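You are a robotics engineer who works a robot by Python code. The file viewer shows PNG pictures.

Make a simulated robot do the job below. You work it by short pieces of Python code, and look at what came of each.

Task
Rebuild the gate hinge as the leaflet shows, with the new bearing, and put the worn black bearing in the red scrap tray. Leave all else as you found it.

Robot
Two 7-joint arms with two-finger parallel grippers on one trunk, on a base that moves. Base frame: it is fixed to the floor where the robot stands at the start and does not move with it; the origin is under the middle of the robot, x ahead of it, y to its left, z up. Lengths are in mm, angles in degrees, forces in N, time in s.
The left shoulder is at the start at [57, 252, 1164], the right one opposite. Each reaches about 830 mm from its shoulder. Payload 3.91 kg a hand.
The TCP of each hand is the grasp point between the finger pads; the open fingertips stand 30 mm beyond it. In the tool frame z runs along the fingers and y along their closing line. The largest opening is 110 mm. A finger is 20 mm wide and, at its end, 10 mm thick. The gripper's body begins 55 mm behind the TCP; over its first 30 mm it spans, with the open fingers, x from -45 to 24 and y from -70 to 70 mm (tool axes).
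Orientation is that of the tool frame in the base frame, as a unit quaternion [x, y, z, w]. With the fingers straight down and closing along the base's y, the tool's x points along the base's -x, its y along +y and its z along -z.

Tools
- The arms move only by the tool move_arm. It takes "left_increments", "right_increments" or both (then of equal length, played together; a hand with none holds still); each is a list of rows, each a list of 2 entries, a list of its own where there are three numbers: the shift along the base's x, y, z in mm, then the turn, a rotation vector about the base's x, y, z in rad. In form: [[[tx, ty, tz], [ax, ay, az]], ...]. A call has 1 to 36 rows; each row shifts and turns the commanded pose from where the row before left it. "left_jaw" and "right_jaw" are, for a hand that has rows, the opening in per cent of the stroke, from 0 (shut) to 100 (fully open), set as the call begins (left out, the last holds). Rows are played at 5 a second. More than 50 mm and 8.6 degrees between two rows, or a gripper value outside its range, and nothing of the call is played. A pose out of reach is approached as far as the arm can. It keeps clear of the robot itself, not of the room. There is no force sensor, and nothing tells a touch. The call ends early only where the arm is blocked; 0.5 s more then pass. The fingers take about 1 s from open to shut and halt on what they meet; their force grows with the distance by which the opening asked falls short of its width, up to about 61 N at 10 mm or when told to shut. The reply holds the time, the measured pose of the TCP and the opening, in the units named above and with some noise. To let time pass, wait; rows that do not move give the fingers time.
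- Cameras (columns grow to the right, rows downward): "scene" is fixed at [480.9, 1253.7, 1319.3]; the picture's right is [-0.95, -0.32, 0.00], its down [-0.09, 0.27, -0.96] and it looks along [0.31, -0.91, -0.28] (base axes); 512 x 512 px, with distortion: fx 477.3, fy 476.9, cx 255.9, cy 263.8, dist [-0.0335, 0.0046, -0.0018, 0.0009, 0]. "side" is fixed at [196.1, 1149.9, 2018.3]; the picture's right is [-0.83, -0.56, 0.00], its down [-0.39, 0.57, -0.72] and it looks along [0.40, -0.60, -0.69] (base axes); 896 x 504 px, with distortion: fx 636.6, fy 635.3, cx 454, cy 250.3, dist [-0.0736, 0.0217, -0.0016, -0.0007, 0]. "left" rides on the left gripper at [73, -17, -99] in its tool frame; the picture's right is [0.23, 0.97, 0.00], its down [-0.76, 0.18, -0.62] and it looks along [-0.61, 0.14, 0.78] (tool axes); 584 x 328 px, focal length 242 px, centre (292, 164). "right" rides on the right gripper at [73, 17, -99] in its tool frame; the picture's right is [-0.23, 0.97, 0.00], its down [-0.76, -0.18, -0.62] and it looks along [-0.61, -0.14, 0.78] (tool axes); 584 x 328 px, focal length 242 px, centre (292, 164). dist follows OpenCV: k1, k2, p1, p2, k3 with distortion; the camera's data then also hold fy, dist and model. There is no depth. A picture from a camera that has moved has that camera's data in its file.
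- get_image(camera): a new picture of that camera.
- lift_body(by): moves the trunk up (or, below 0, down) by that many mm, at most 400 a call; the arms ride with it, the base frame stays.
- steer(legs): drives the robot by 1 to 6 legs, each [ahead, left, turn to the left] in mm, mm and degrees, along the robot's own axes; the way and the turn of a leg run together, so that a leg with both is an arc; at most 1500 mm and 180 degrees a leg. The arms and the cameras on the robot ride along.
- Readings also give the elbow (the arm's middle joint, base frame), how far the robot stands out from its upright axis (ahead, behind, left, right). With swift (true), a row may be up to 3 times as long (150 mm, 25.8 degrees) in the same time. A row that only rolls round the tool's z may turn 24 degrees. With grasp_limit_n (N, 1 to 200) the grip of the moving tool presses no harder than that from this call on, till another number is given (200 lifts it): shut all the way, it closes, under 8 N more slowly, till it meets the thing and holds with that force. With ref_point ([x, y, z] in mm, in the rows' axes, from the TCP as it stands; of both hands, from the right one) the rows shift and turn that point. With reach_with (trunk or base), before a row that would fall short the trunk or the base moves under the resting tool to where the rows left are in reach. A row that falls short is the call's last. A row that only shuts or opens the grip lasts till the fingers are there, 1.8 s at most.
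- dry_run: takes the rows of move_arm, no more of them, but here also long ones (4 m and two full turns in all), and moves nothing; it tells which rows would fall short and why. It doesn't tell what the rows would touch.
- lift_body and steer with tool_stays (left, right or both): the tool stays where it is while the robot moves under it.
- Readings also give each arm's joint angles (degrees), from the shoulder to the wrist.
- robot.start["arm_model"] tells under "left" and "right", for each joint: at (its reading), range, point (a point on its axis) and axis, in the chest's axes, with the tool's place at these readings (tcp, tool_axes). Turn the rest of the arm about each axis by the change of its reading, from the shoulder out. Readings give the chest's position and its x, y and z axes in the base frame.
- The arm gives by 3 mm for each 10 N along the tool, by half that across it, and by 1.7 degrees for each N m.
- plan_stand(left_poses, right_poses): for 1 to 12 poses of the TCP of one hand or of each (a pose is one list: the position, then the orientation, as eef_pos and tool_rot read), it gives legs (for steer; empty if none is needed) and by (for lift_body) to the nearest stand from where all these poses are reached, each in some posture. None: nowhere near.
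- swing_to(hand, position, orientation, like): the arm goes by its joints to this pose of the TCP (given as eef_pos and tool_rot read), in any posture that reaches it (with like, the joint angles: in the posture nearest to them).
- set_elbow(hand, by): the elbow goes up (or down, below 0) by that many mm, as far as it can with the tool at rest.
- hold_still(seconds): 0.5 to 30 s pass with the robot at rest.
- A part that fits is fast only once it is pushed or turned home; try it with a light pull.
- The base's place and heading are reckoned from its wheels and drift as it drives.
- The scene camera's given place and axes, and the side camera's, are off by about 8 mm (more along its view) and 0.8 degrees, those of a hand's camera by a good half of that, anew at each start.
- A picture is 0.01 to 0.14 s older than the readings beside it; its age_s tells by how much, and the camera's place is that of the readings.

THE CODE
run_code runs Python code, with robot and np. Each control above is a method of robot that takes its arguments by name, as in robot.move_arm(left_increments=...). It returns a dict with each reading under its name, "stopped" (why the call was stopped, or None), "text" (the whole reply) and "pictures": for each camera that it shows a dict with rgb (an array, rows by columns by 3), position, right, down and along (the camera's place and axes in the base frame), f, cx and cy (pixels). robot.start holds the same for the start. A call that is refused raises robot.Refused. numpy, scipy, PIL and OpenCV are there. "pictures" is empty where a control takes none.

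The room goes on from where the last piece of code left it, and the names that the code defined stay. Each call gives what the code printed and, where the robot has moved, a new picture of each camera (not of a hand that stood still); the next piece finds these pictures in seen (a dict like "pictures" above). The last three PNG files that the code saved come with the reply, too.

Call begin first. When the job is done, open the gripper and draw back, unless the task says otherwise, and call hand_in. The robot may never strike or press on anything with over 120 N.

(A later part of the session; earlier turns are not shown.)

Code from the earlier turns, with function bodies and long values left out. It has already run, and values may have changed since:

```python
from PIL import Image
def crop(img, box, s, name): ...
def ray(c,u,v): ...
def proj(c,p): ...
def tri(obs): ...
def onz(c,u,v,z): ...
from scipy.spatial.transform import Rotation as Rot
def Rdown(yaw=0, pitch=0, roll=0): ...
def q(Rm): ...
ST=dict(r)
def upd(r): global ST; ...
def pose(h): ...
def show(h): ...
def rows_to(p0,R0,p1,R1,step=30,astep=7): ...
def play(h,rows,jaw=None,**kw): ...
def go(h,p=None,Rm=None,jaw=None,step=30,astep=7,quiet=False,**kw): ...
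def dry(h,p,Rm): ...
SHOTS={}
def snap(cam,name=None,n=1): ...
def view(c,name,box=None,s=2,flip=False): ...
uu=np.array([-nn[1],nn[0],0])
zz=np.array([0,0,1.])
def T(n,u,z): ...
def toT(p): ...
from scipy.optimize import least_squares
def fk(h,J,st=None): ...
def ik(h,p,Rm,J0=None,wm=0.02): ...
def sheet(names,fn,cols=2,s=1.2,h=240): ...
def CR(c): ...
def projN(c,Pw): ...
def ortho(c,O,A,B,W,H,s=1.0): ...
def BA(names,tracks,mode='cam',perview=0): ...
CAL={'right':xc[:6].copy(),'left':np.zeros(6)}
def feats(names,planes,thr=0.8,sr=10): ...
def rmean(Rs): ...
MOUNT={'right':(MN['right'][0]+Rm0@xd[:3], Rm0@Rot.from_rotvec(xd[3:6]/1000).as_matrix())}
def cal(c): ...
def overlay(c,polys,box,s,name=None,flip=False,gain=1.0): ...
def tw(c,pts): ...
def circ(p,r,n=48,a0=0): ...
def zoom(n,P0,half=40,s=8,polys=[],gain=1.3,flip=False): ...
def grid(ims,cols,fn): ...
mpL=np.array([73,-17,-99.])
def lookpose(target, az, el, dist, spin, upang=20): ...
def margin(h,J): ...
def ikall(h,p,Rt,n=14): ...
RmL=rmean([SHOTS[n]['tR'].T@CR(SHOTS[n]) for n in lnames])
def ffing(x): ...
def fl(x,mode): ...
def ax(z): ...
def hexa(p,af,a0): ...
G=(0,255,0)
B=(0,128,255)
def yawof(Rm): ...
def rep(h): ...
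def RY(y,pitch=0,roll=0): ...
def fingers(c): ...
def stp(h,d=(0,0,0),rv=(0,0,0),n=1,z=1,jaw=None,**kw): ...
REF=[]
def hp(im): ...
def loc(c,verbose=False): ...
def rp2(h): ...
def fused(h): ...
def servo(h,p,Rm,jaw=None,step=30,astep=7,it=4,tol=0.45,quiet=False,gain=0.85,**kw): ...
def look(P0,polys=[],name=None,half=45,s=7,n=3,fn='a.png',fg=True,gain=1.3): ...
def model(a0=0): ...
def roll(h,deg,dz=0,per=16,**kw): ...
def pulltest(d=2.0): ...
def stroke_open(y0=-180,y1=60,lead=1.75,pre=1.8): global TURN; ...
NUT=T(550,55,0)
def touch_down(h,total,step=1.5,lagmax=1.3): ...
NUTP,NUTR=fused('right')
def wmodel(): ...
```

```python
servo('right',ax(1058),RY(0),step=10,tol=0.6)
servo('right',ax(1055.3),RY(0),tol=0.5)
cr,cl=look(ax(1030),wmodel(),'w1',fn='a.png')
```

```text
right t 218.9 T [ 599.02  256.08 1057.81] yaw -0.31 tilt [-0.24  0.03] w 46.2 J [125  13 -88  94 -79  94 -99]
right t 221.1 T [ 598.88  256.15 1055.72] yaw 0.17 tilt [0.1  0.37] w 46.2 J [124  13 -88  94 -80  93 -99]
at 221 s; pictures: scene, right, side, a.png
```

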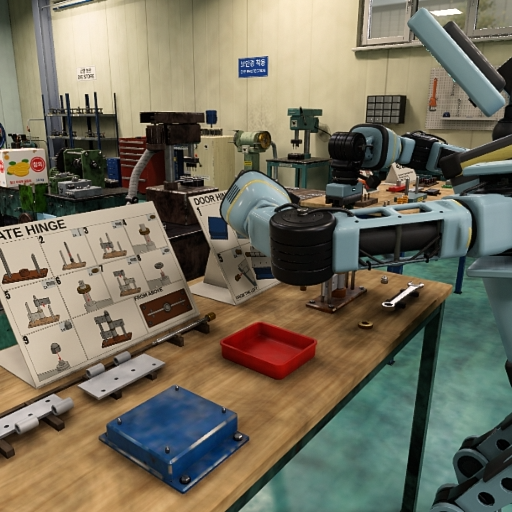

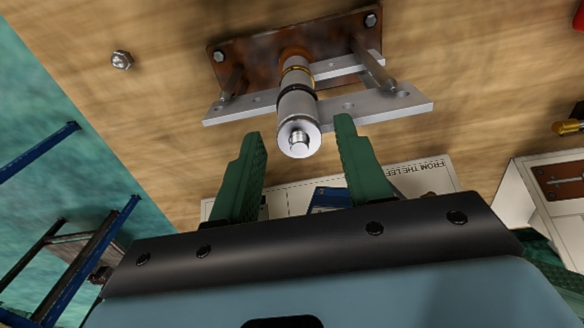

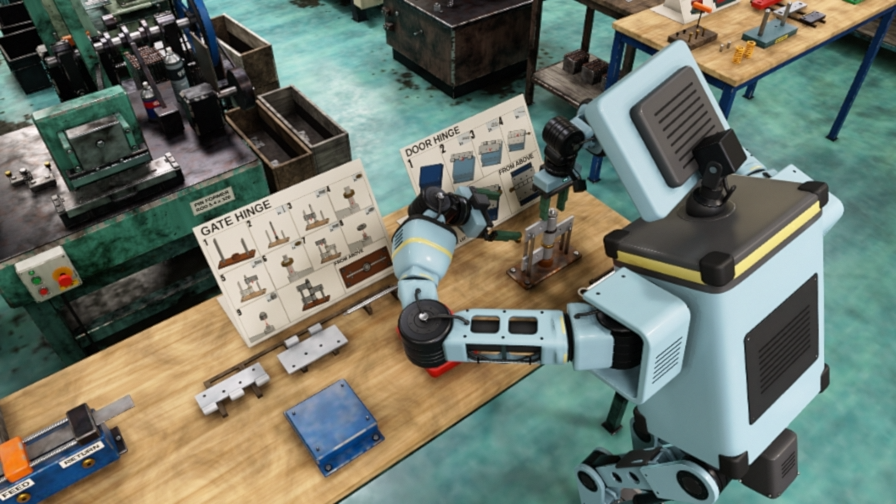

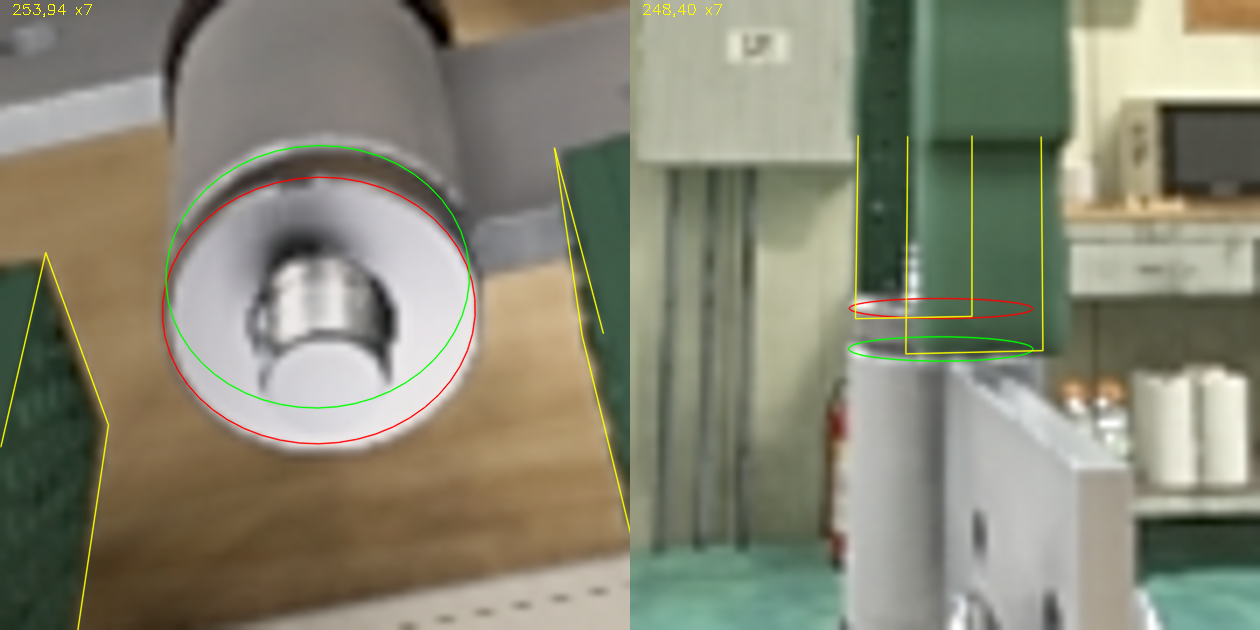

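```python
stp('right',(0,0,-0.5))
stp('right',jaw=0,z=6,grasp_limit_n=25); rep('right'); WG=fused('right')
stp('right',(0,0,5),n=3); rep('right')
cr,cl=look(ax(1030),wmodel(),'w2',fn='a.png')
```

```text
right t 224.2 T [ 598.82  255.88 1054.52] yaw 0.13 tilt [0.09 0.32] w 28.0 J [124  13 -88  94 -80  93 -99]
right t 225.1 T [ 598.6   256.47 1060.48] yaw 0.14 tilt [0.09 0.32] w 28.0 J [125  13 -88  94 -79  94 -99]
at 225 s; pictures: scene, right, side, a.png
```

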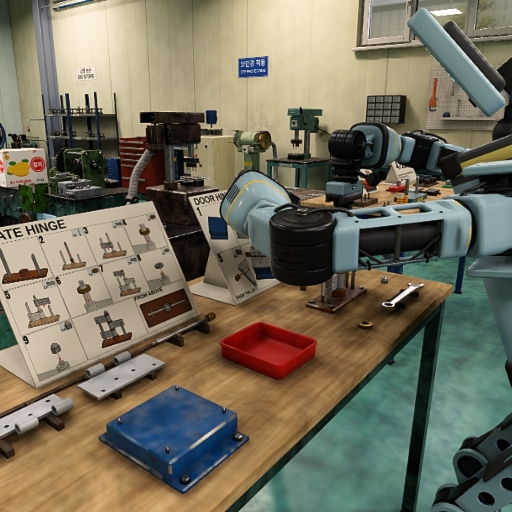

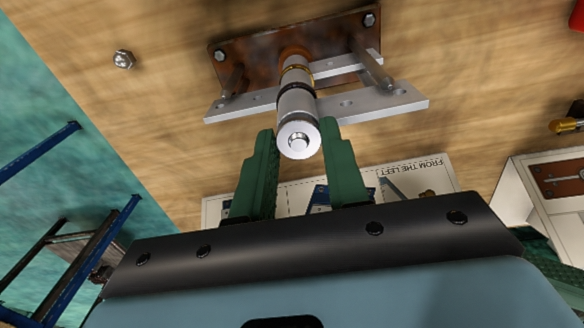

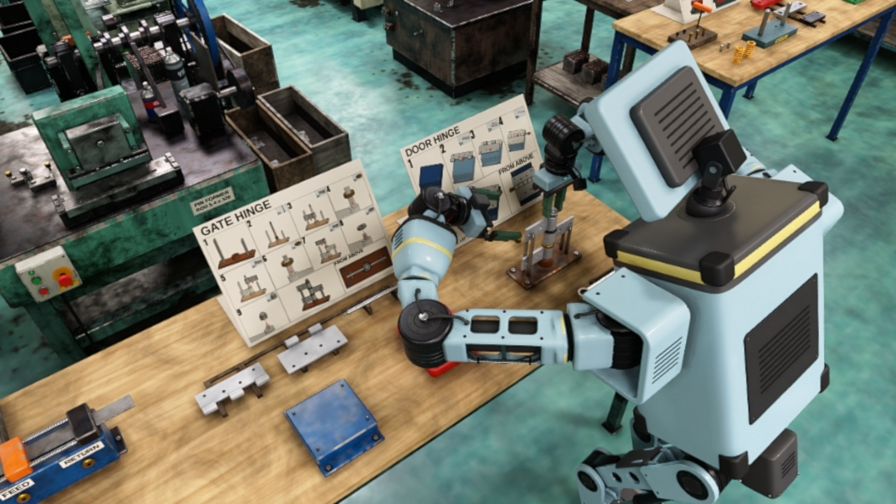

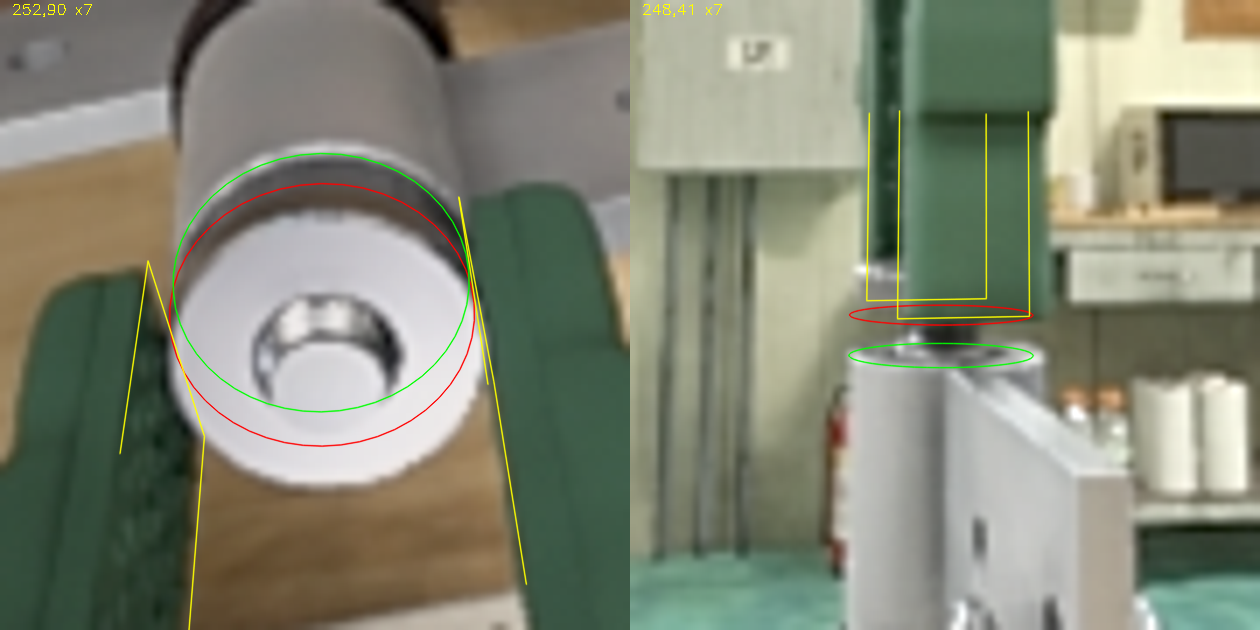

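```python
stp('right',(0,0,12),n=4); stp('right',(0,0,35),n=3)
cr,cl=look(ax(1045),wmodel(),'w3',fn='a.png')
WSH=T(630,55,0)
go('right',WSH+zz*1110,RY(0)); go('right',WSH+zz*910,RY(0))
servo('right',WSH+zz*885,RY(0),step=10,tol=0.9)
z,lag=touch_down('right',9,lagmax=1.8)
```

```text
right t 229.2 [ 614.4 -140.5 1109. ] yaw -17.6 z [-0.001 -0.004 -1.   ] w 28.0 J [ 126.   41.  -83.  101.  -78.  103. -119.]
right t 230.9 [ 619.9 -140.3  911.7] yaw -18.1 z [ 0.006 -0.003 -1.   ] w 28.0 J [ 110.   43.  -94.  104.  -96.   84. -118.]
right t 233.4 T [629.73  54.87 885.26] yaw 0.13 tilt [ 0.21 -0.04] w 28.0 J [ 107   43  -95  104  -98   82 -118]
  z 882.56 lag -1.20
  z 881.61 lag -0.66
  z 880.78 lag 0.02
  z 880.84 lag 1.57
  z 880.78 lag 3.01
at 236 s; pictures: scene, right, side, a.png
```

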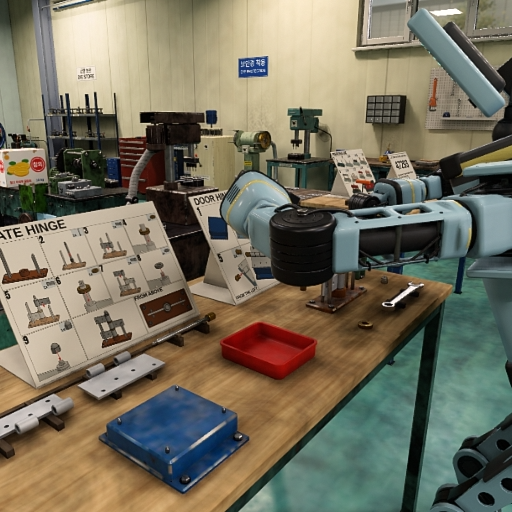

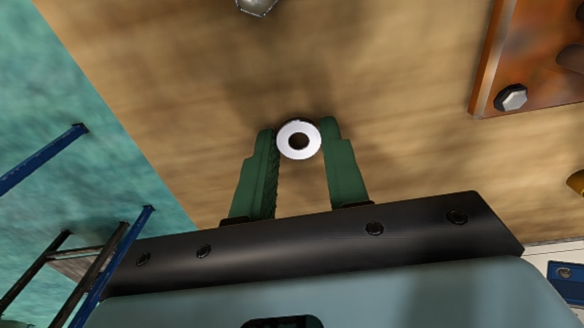

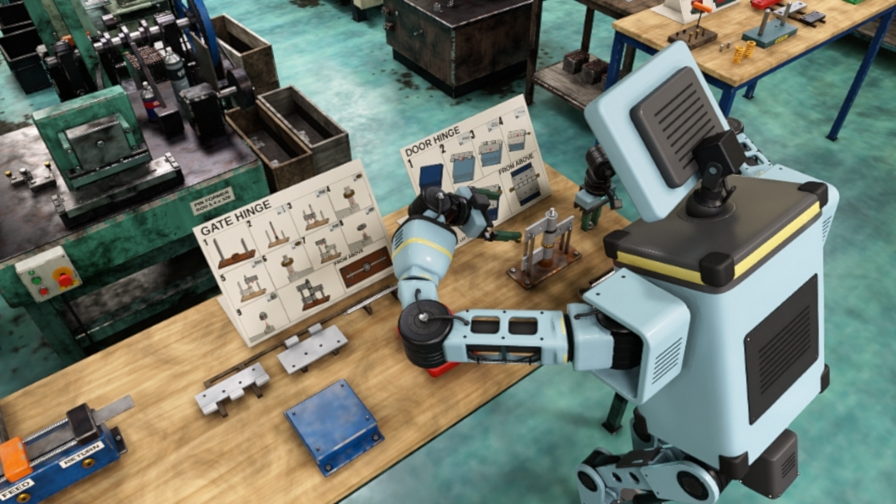

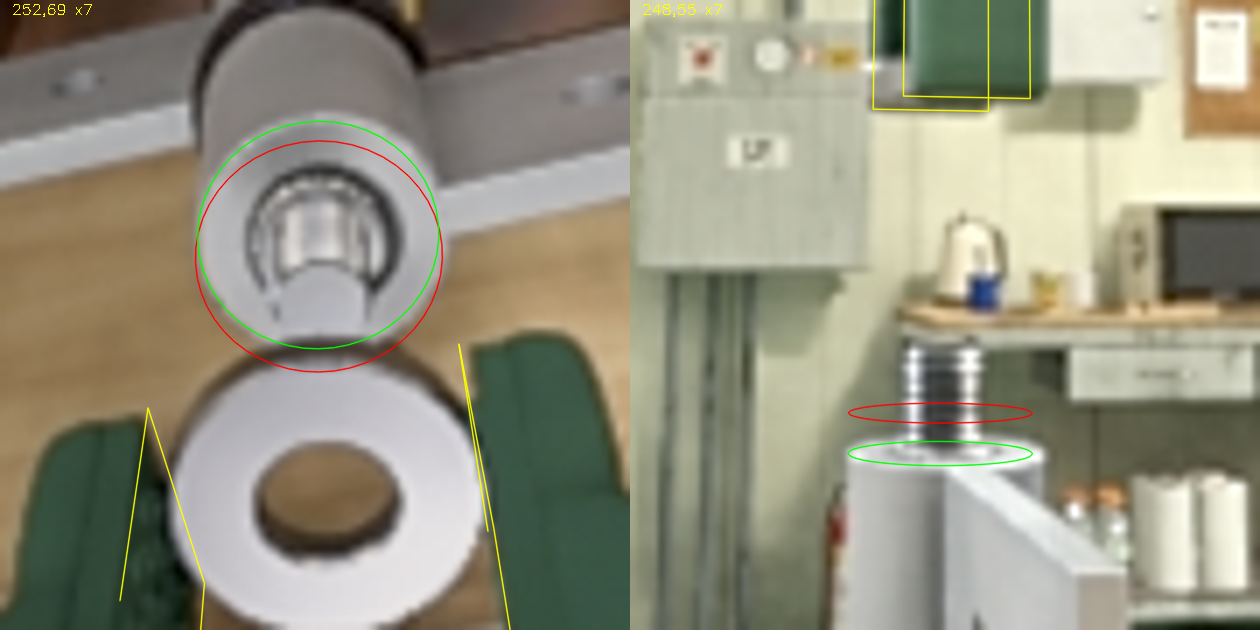

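```python
stp('right',(0,0,2.5)); WSHP,WSHR=fused('right'); print(toT(WSHP),yawof(WSHR))
stp('right',jaw=42,z=3); stp('right',(0,0,40),n=3); snap('right','wshdown',2)
go('right',WSH+zz*1110,RY(0),jaw=44)
go('right',ax(1105),RY(-45))
servo('right',ax(1085),RY(-90))
def lmodel(): return [(circ(ax(1023.5),15),G),circ(ax(1023.5),8.8),(circ(ax(982),15),G),(circ(ax(1040.5),5),B)]
cr,cl=look(ax(1020),lmodel(),'k0',fn='b.png')
```

```text
[630.9  55.1 880.8] 0.16728770180986885
right t 240.5 [ 614.4 -140.  1109.4] yaw -18.1 z [-0.007  0.005 -1.   ] w 47.9 J [ 128.   41.  -84.  100.  -77.  103. -119.]
right t 242.3 [ 650.9   62.6 1105.2] yaw -62.7 z [-0.001 -0.006 -1.   ] w 47.9 J [130.  12. -88.  90. -74.  96. -56.]
right t 246.0 T [ 599.02  256.97 1085.18] yaw -89.74 tilt [ 0.2  -0.32] w 47.9 J [131  13 -93  92 -74  91 -11]
at 246 s; pictures: scene, right, side, b.png
```

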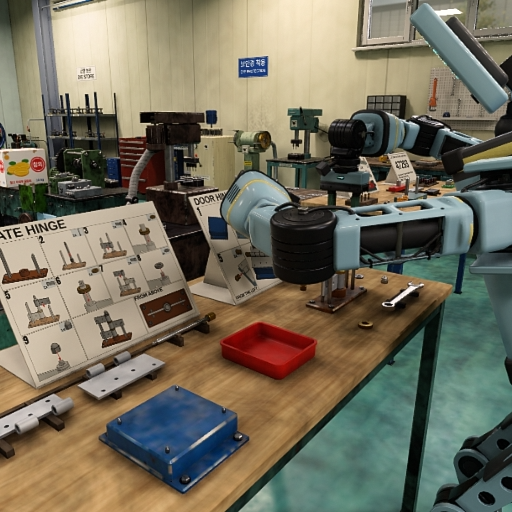

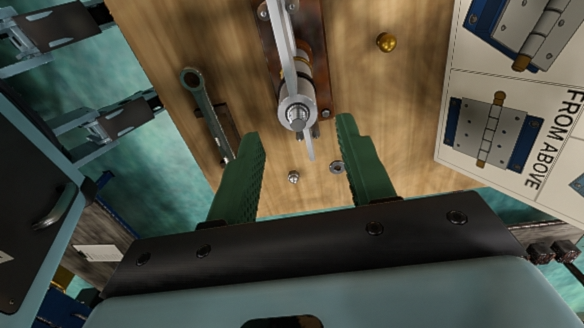

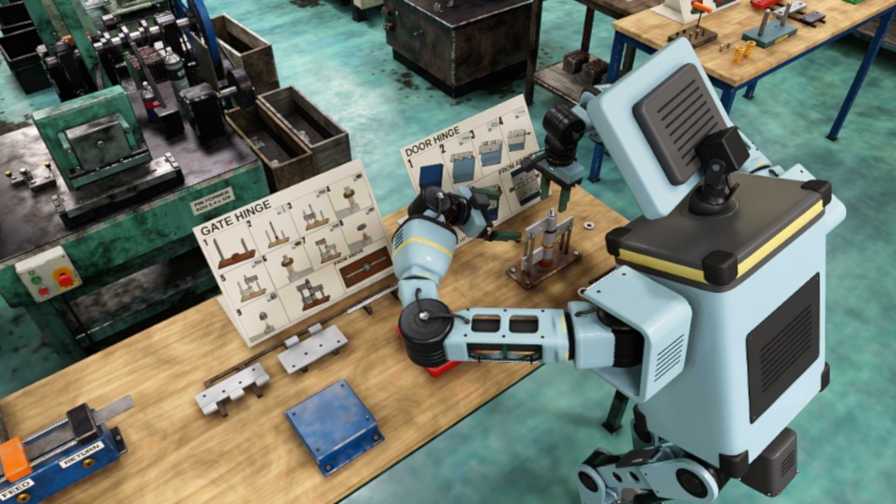

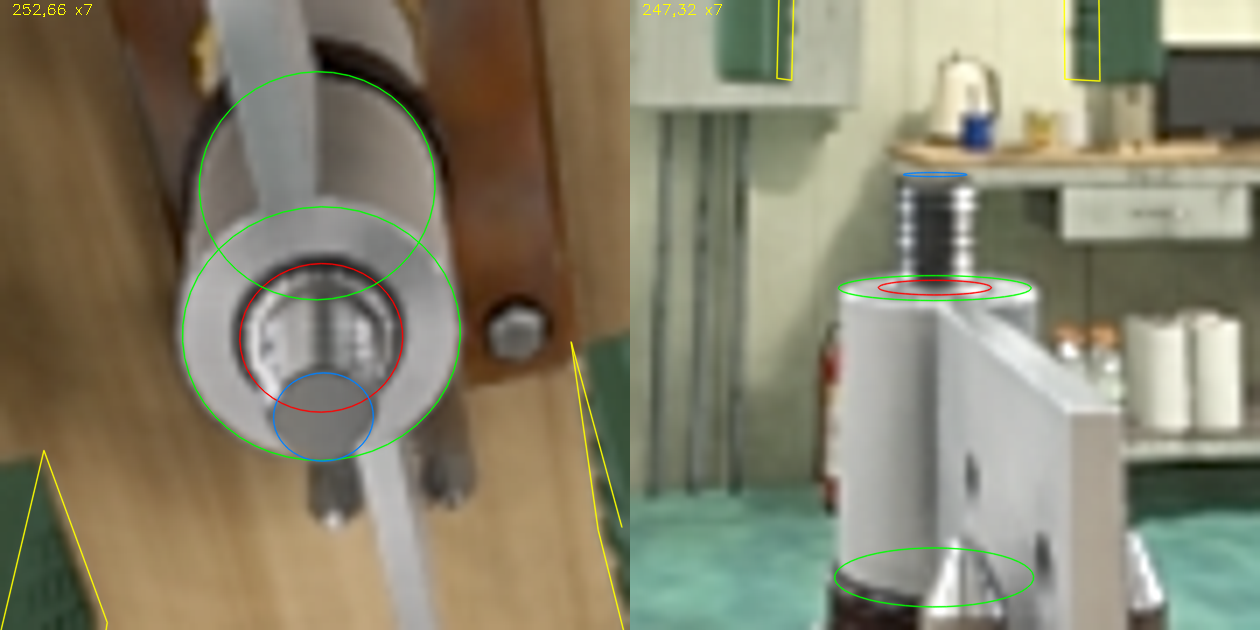

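```python
stp('left',uu*20,n=2)
servo('right',ax(1027)+uu*0.6,RY(-90),step=12)
stp('right',jaw=0,z=6,grasp_limit_n=200); rep('right'); LG=fused('right')
cr,cl=look(ax(1020),lmodel(),'k1',fn='a.png')
for i in range(3):
    stp('right',(0,0,4),n=2); rep('right')
cr,cl=look(ax(1020),lmodel(),'k2',fn='b.png')
```

```text
right t 249.9 T [ 599.12  256.2  1027.28] yaw -89.95 tilt [ 0.09 -0.11] w 47.9 J [126  13 -96  95 -79  86 -10]
right t 251.9 T [ 598.96  255.89 1027.  ] yaw -89.90 tilt [ 0.07 -0.15] w 28.3 J [126  13 -96  95 -79  86 -10]
right t 252.7 T [ 598.78  256.13 1030.69] yaw -89.93 tilt [ 0.13 -0.26] w 28.3 J [126  13 -96  95 -78  86 -10]
right t 253.5 T [ 598.95  255.85 1033.73] yaw -89.90 tilt [ 0.08 -0.25] w 28.3 J [126  13 -96  95 -78  87 -10]
right t 254.1 T [ 599.73  256.52 1037.82] yaw -89.95 tilt [ 0.04 -0.29] w 28.3 J [126  13 -95  94 -78  87 -10]
at 254 s; pictures: scene, right, left, side, a.png, b.png
```

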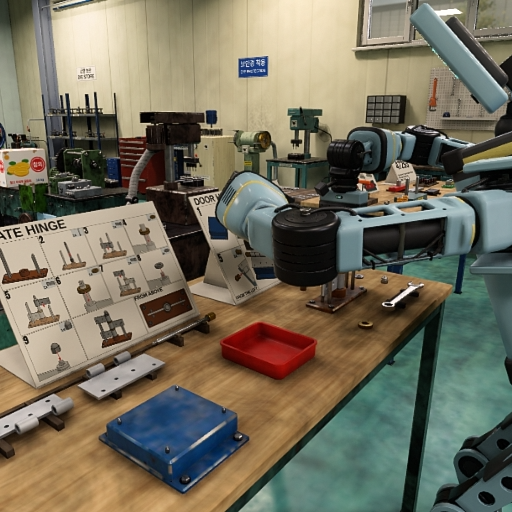

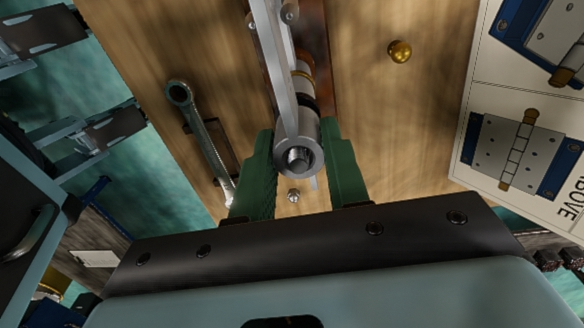

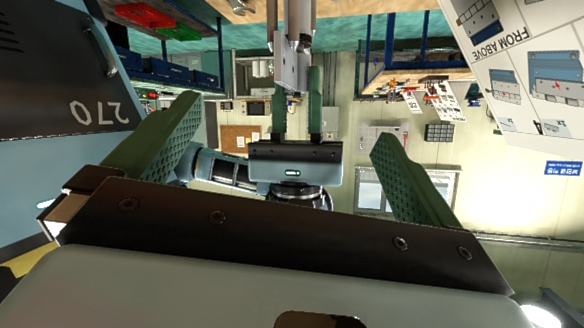

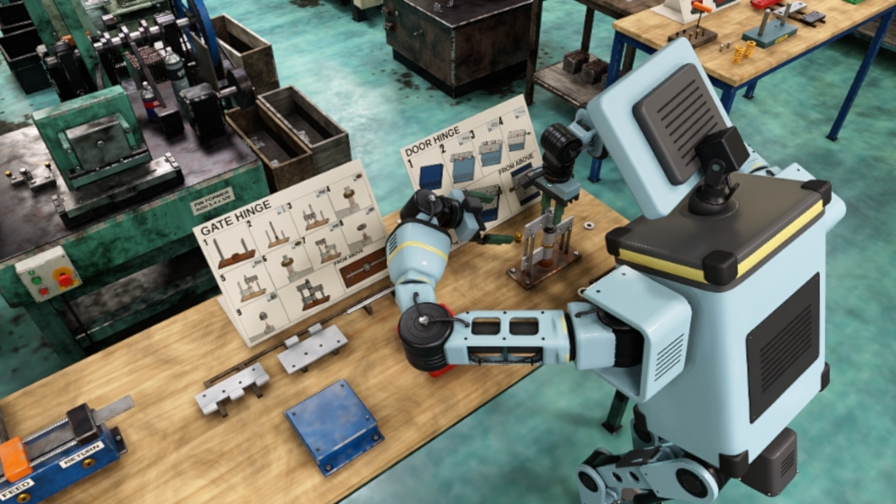

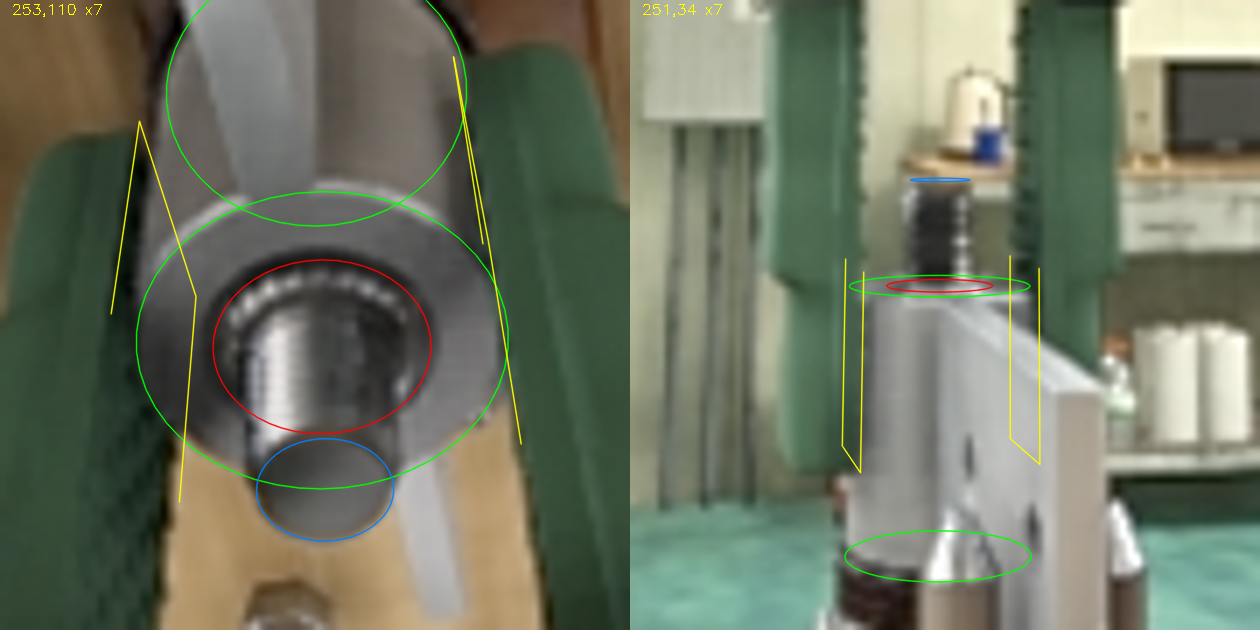

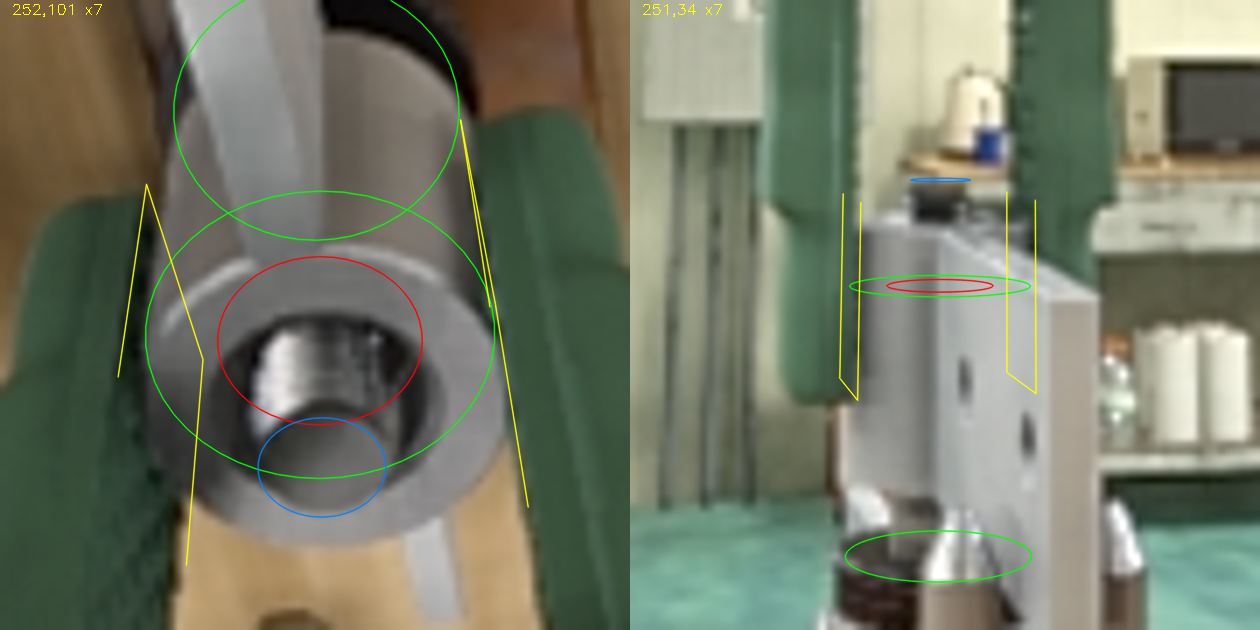

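```python
LXY=T(599.0,255.5,0)
def slide(h,xy,Rm,z1,dz=8,lagmax=3.0,gain=0.6):
    p,R0=fused(h)
    while abs(z1-p[2])>0.8:
        d=np.clip(z1-p[2],-dz,dz); e=(xy-p)*[1,1,0]; rv=Rot.from_matrix(Rm@R0.T).as_rotvec()
        r=stp(h,e*gain+zz*d,rv*0.4,n=max(1,int(np.ceil(abs(d)/3)))); p1,R0=fused(h); lag=abs(p[2]+d-p1[2]); print('  ',toT(p1),'yaw %.1f lag %.1f'%(yawof(R0),lag)); p=p1
        if r['stopped'] or lag>lagmax: return False
    return True
ok=slide('right',LXY,RY(-90),1100)
cr,cl=look(ax(1045),lmodel(),'k3',fn='b.png',half=60,s=5)
```

```text
[ 598.6  255.8 1046.1] yaw -90.4 lag 0.3
   [ 599.1  255.8 1055.5] yaw -89.9 lag 1.4
   [ 598.6  255.5 1063.5] yaw -89.9 lag 0.0
   [ 600.3  256.1 1071.3] yaw -89.9 lag 0.2
   [ 598.7  255.8 1080.2] yaw -90.4 lag 0.9
   [ 599.   255.  1087.6] yaw -89.9 lag 0.6
   [ 599.2  255.5 1095.2] yaw -89.9 lag 0.4
   [ 599.2  255.4 1100.5] yaw -89.9 lag 0.5
at 262 s; pictures: scene, right, side, b.png
```

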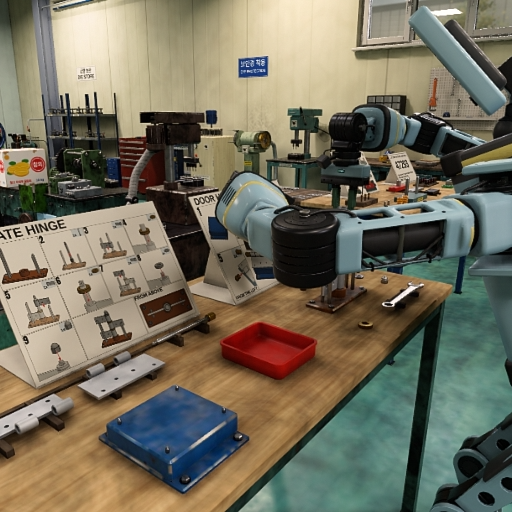

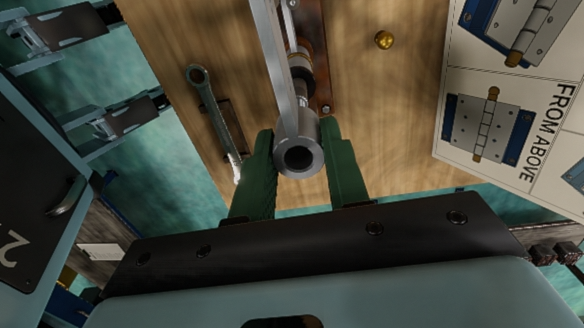

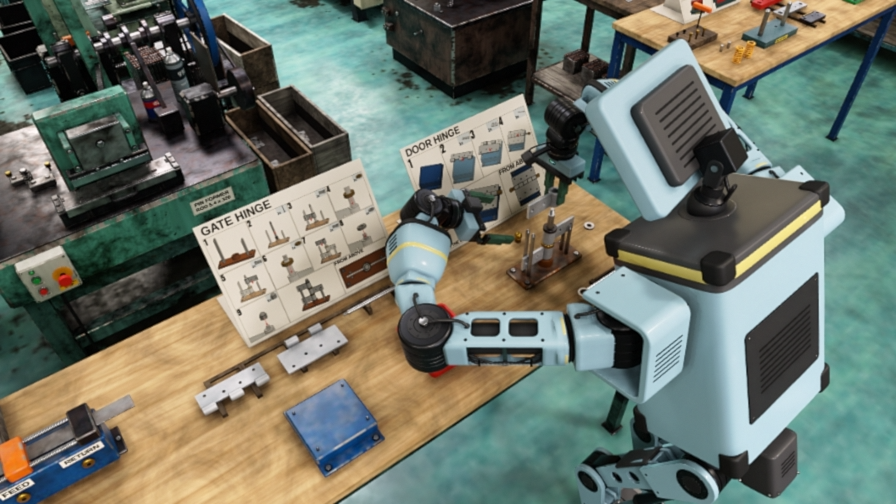

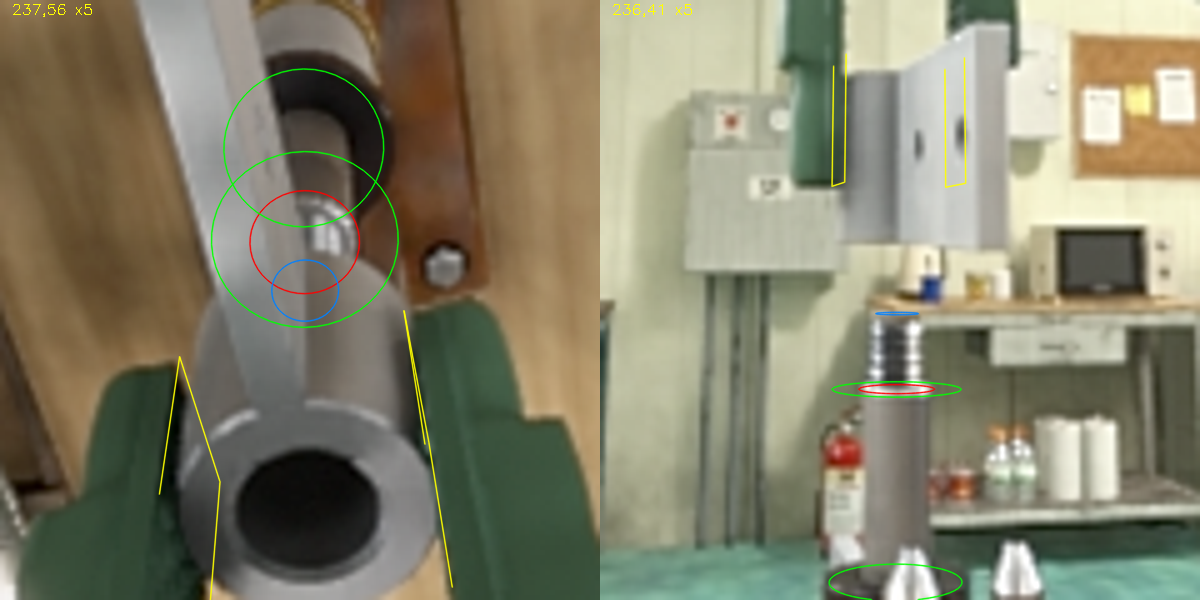

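```python
def vcam(h,p,Rm):
    mp,mR=MOUNT[h]; R1=Rm@mR; return dict(position=p+Rm@mp,right=R1[:,0],down=R1[:,1],along=R1[:,2],f=242.3,cx=291.5,cy=163.5)
for pos,y,pt in [((570,80,1060),50,25),((580,80,1060),60,30),((570,80,1070),55,35),((590,80,1060),65,25)]:
    p=T(*pos);Rm=RY(y,pt); c=vcam('right',p,Rm)
    print(pos,y,pt,toT(c['position']),proj(c,ax(1050)).round(),proj(c,ax(975)).round(),ik('right',p,Rm))
```

```text
(570, 80, 1060) 50 25 [ 4.8130e+02 -2.0000e-01  1.1217e+03] [407. 203.] [388. 144.] (array([ 125.,   58.,  -90.,  129.,  -88.,   71., -157.]), 0.0, array([ 394.2, -262.8, 1205.3]))
(580, 80, 1060) 60 30 [ 504.1  -18.7 1111.1] [384. 196.] [369. 138.] (array([ 108.,   59.,  -72.,  127.,  -88.,   73., -172.]), 0.4, array([ 391.4, -267.6, 1154.9]))
(570, 80, 1070) 55 35 [ 483.5  -14.9 1110.2] [385. 174.] [370. 117.] (array([ 124.,   64.,  -88.,  132.,  -89.,   61., -165.]), 0.0, array([ 366.9, -282.2, 1194.6]))
(590, 80, 1060) 65 25 [ 525.1  -20.5 1121.7] [383. 209.] [367. 152.] (array([ 103.,   53.,  -64.,  124.,  -90.,   84., -172.]), 15.3, array([ 417.4, -245.6, 1136.6]))
at 262 s; pictures: none, as the robot has not moved
```

```python
go('right',ax(1115),RY(-90),step=10)
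go('right',T(570,20,1115),RY(-60),step=20,astep=5)
J=ST['left_joint angles']
for P_,y in [(T(600,480,1150),180),(T(580,560,1100),90),(T(560,640,900),90),(ax(1090),90),(ax(1003),90),(T(468,376,881),90)]:
    s=ik('left',P_,RY(y),J0=J); J=s[0]; print(toT(P_),y,s)
```

```text
right t 262.7 [ 648.3   60.5 1114.1] yaw -108.1 z [ 0.    -0.007 -1.   ] w 28.3 J [134.  12. -91.  90. -70.  93. -12.]
right t 265.6 [ 549.5 -155.5 1116.3] yaw -78.1 z [ 0.001  0.002 -1.   ] w 28.3 J [133.  52. -88. 114. -72. 101. -56.]
[ 600.  480. 1150.] 180 (array([131.,  46., -82., 104., -73., 106.,  62.]), 0.0, array([ 438.7,  725.1, 1244.5]))
[ 580.  560. 1100.] 90 (array([123.,  60., -79., 113., -78., 106., -36.]), 0.0, array([ 385. ,  782.1, 1201.4]))
[560. 640. 900.] 90 (array([104.,  74., -92., 115., -97.,  81., -48.]), 0.0, array([ 315.1,  820. , 1143.5]))
[ 599.1  256.3 1090. ] 90 (array([126.,  13., -85.,  92., -78.,  97.,  -9.]), 0.0, array([ 521.1,  551.6, 1235.7]))
[ 599.1  256.3 1003. ] 90 (array([119.,  14., -91.,  96., -86.,  90.,  -8.]), 0.0, array([ 527. ,  556.4, 1191. ]))
[468. 376. 881.] 90 (array([ 106.,   36., -102.,  132., -106.,   82.,    8.]), 0.0, array([ 480.4,  680.2, 1121.4]))
at 266 s; pictures: scene, right, side
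```

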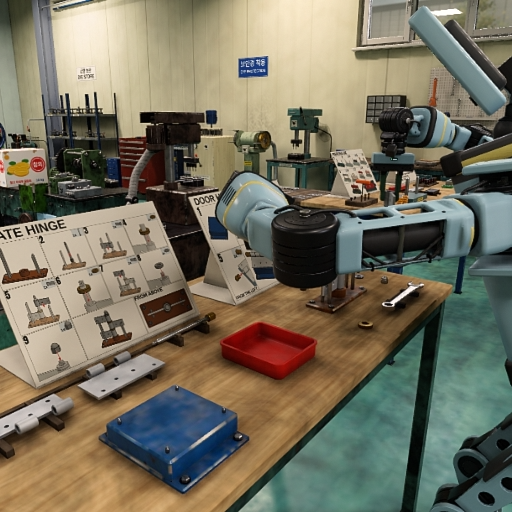

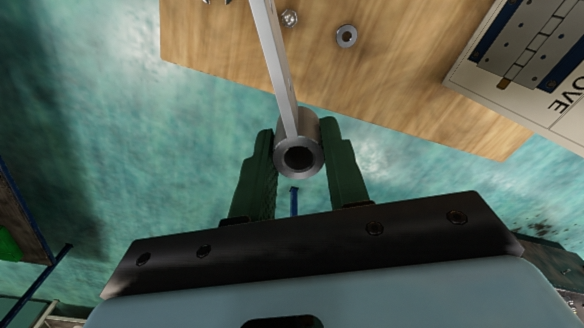

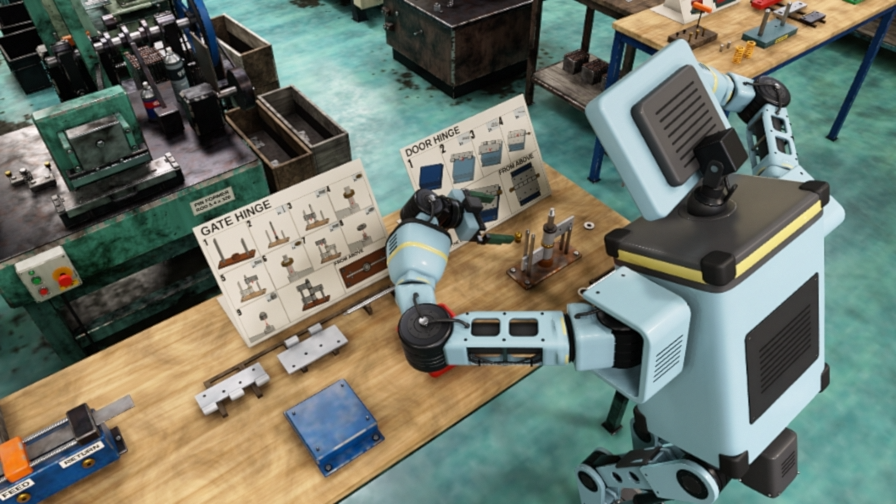

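```python
go('left',T(610,470,1150),RY(-115,15))
LV=[]
for pos,y in [((600,450,1120),200),((580,450,1100),150),((560,470,1080),100),((540,470,1080),50),((540,430,1090),0),((500,380,1090),90)]:
    r=go('left',T(*pos),RY(y),astep=8)
    if r['stopped']: break
    upd(robot.hold_still(seconds=0.5)); n_='m%d'%len(LV); c=loc(snap('left',n_,3),True); LV.append(n_)
sheet(LV,'a.png')
```

```text
left t 267.5 [ 724.5  261.6 1149.7] yaw -132.8 z [-0.177 -0.194 -0.965] w 110.2 J [130.  48. -85.  98. -62.  98. 121.]
left t 269.2 [ 707.6  246.3 1121.2] yaw -177.9 z [ 0.004  0.002 -1.   ] w 110.2 J [129.  43. -85. 107. -75. 101.  86.]
n 274 dx [-0.36 -0.54  0.32  1.53 -0.96 -2.75] res 0.2
left t 271.4 [ 688.8  250.  1099.8] yaw 132.2 z [ 0.004 -0.002 -1.   ] w 110.2 J [125.  45. -82. 113. -76. 101.  40.]
n 184 dx [-0.92 -0.38 -0.74  1.42 -0.09 -2.77] res 0.25
left t 273.7 [ 677.9  277.  1079.3] yaw 81.8 z [ 0.002  0.001 -1.   ] w 110.2 J [122.  50. -81. 118. -78. 101. -10.]
n 153 dx [-1.45  0.55  0.19  2.22 -2.45 -3.04] res 0.21
left t 276.0 [ 657.   282.4 1079.7] yaw 32.2 z [-0.001 -0.002 -1.   ] w 110.2 J [119.  51. -76. 123. -78. 103. -56.]
n 180 dx [-1.17  1.91  0.34 -1.45 -1.05 -2.79] res 0.24
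left t 278.2 [ 646.5  244.8 1089.2] yaw -18.1 z [-0.001  0.006 -1.   ] w 110.2 J [ 119.   44.  -76.  120.  -77.  103. -101.]
n 216 dx [-0.13  1.69  0.76 -2.38  0.17 -1.97] res 0.18
left t 281.7 [ 591.8  209.7 1091.6] yaw 72.2 z [ 0.003  0.002 -1.   ] w 110.2 J [134.  37. -87. 125. -69.  93.  -1.]
n 210 dx [-1.72  0.71  0.57  0.5   0.33 -2.23] res 0.22
at 282 s; pictures: scene, left, side, a.png
```

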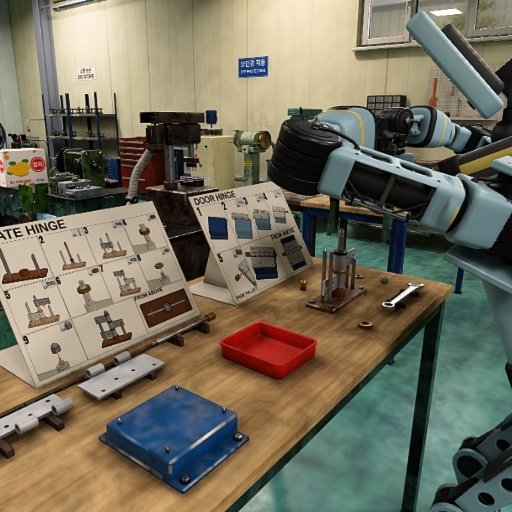

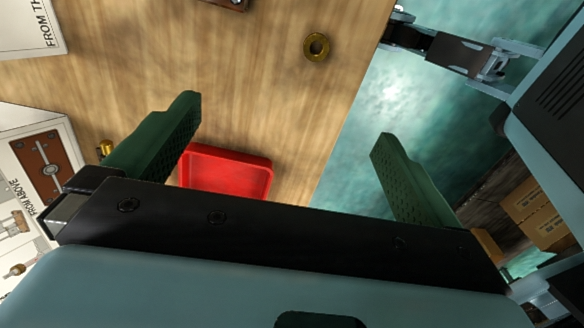

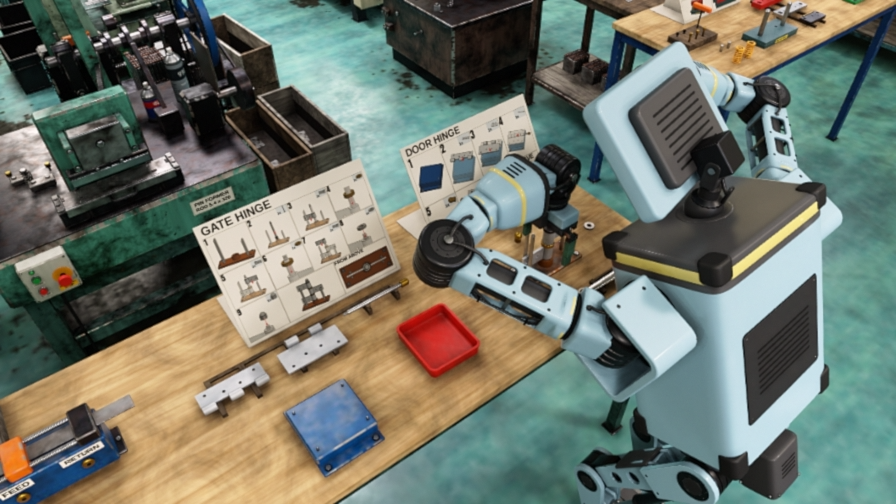

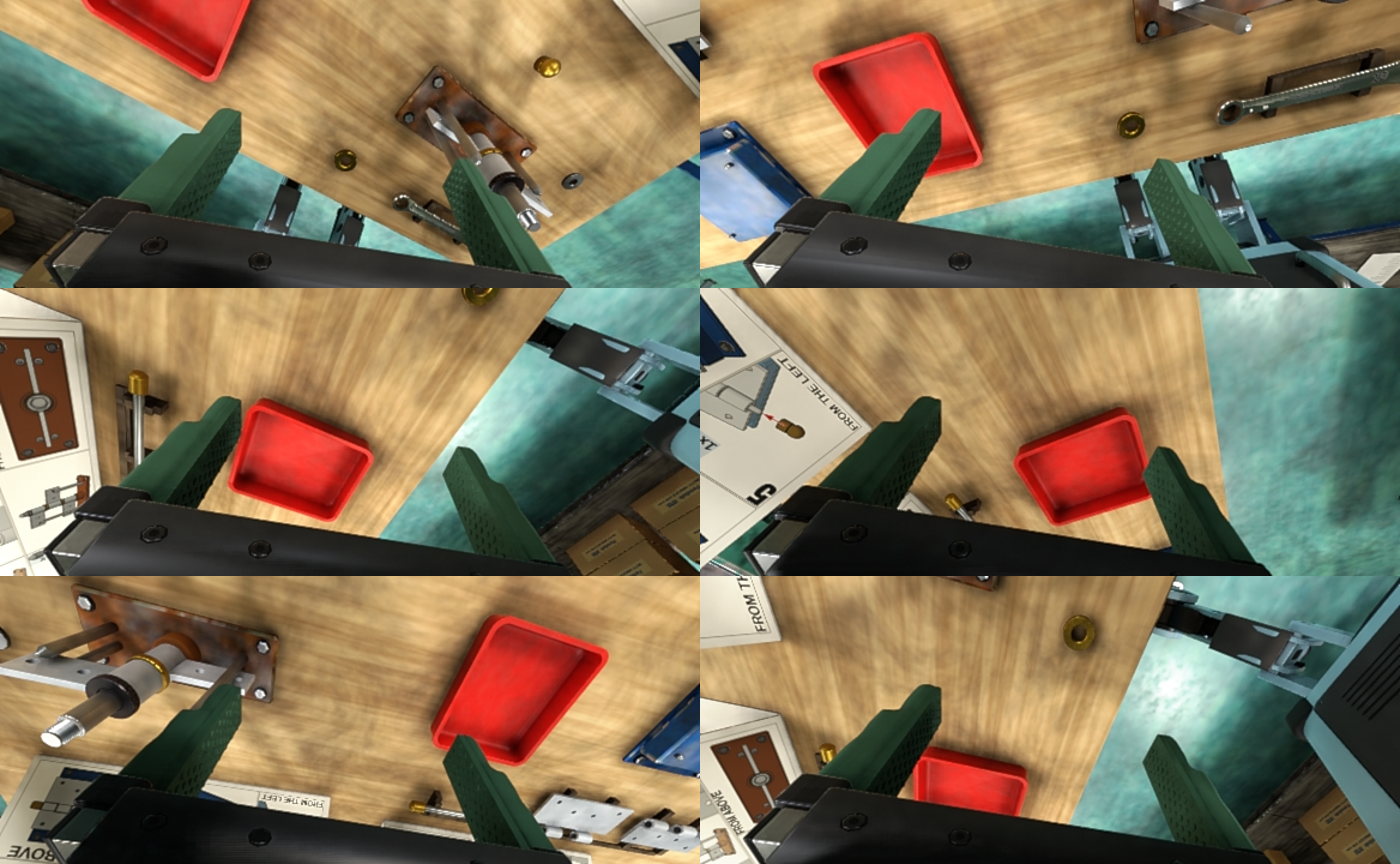

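```python
LVa=LV+['l1','l2','l4','l5']
WOFF={}
for it in range(3):
    L_=[loc(SHOTS[n]) for n in LVa]; res={}
    for mode in('cam','tool'):
        def f(x):
            out=[]
            for n,k in zip(LVa,L_):
                c=SHOTS[n]; p0,R0=(c['position'],CR(c)) if mode=='cam' else (c['tp']+c['tR']@mpL,c['tR']@RmL)
                out+=list((p0+R0@x[:3]+x[6:9]-k['position'])/0.5)+list(Rot.from_matrix(R0@Rot.from_rotvec(x[3:6]/1000).as_matrix()@CR(k).T).as_rotvec()*1000/1.2)
            return np.r_[out,x[6:9]/0.7]
        s=least_squares(f,np.zeros(9)); res[mode]=s.x
    CAL['left']=res['cam'][:6]; MOUNT['left']=(mpL+RmL@res['tool'][:3],RmL@Rot.from_rotvec(res['tool'][3:6]/1000).as_matrix())
    print({k:v.round(2) for k,v in res.items()},np.std(s.fun).round(2))
print(MOUNT['left'][0], RmL@res['cam'][:3]+mpL, ffing(res['tool']).round(1), ffing(res['cam']).round(1))
L_={n:loc(SHOTS[n]) for n in LV}
c=L_['m5']; a=overlay(c,fingers(c),(160,70,440,200),4,gain=1.5); Image.fromarray(a).save('a.png')
NB=T(467.5,377,0)
def bmodel(P0,z0,h=8,ro=16.5,ri=8.7): return [circ(P0+zz*(z0+h),ro),(circ(P0+zz*(z0+h),ri),B),(circ(P0+zz*z0,ro),G)]
grid([zoom(c,NB+zz*855,half=24,s=9,polys=bmodel(NB,849.5)) for c in [L_['m0'],L_['m1'],L_['m5'],REF[12],REF[9],REF[4]]],3,'b.png')
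for c,pts in [(L_['m2'],[(260,400-288),(373,447-288),(335,520-288),(229,484-288)]),(L_['m4'],[(495,616-576),(608,652-576),(525,766-576),(432,729-576)])]:
    print([toT(onz(c,u/1.2,v/1.2,880)) for u,v in pts])
```

```text
{'cam': array([-0.84,  2.01, -5.63, -3.4 ,  0.26, -0.12, -0.2 ,  0.81, -0.07]), 'tool': array([-0.78,  1.1 , -5.17, -3.46,  0.5 , -0.35, -0.85,  0.51, -0.04])} 0.91
{'cam': array([-0.61,  2.24, -5.72, -3.19, -0.26, -0.22,  0.05,  0.77, -0.18]), 'tool': array([-0.55,  1.34, -5.26, -3.24, -0.01, -0.45, -0.59,  0.47, -0.14])} 0.87
{'cam': array([-0.51,  2.31, -5.71, -3.05, -0.49, -0.33,  0.1 ,  0.73, -0.16]), 'tool': array([-0.45,  1.41, -5.25, -3.11, -0.24, -0.55, -0.55,  0.44, -0.13])} 0.86
[  75.01474717  -17.92613469 -103.98647818] [  74.58884489  -17.88920237 -104.90673279] [ 1.1  0.2 -1.4 -1.2 -1.6 -0.2] [ 1.5 -1.1 -1.5 -2.6 -1.7 -1.5]
[array([631.3, 555. , 880. ]), array([492.4, 560.5, 880. ]), array([489.1, 696.3, 880. ]), array([644.5, 687.7, 880. ])]
[array([488.9, 564.1, 880. ]), array([492.8, 697.1, 880. ]), array([645.3, 701.2, 880. ]), array([619.6, 554.4, 880. ])]
at 282 s; pictures: a.png, b.png
```

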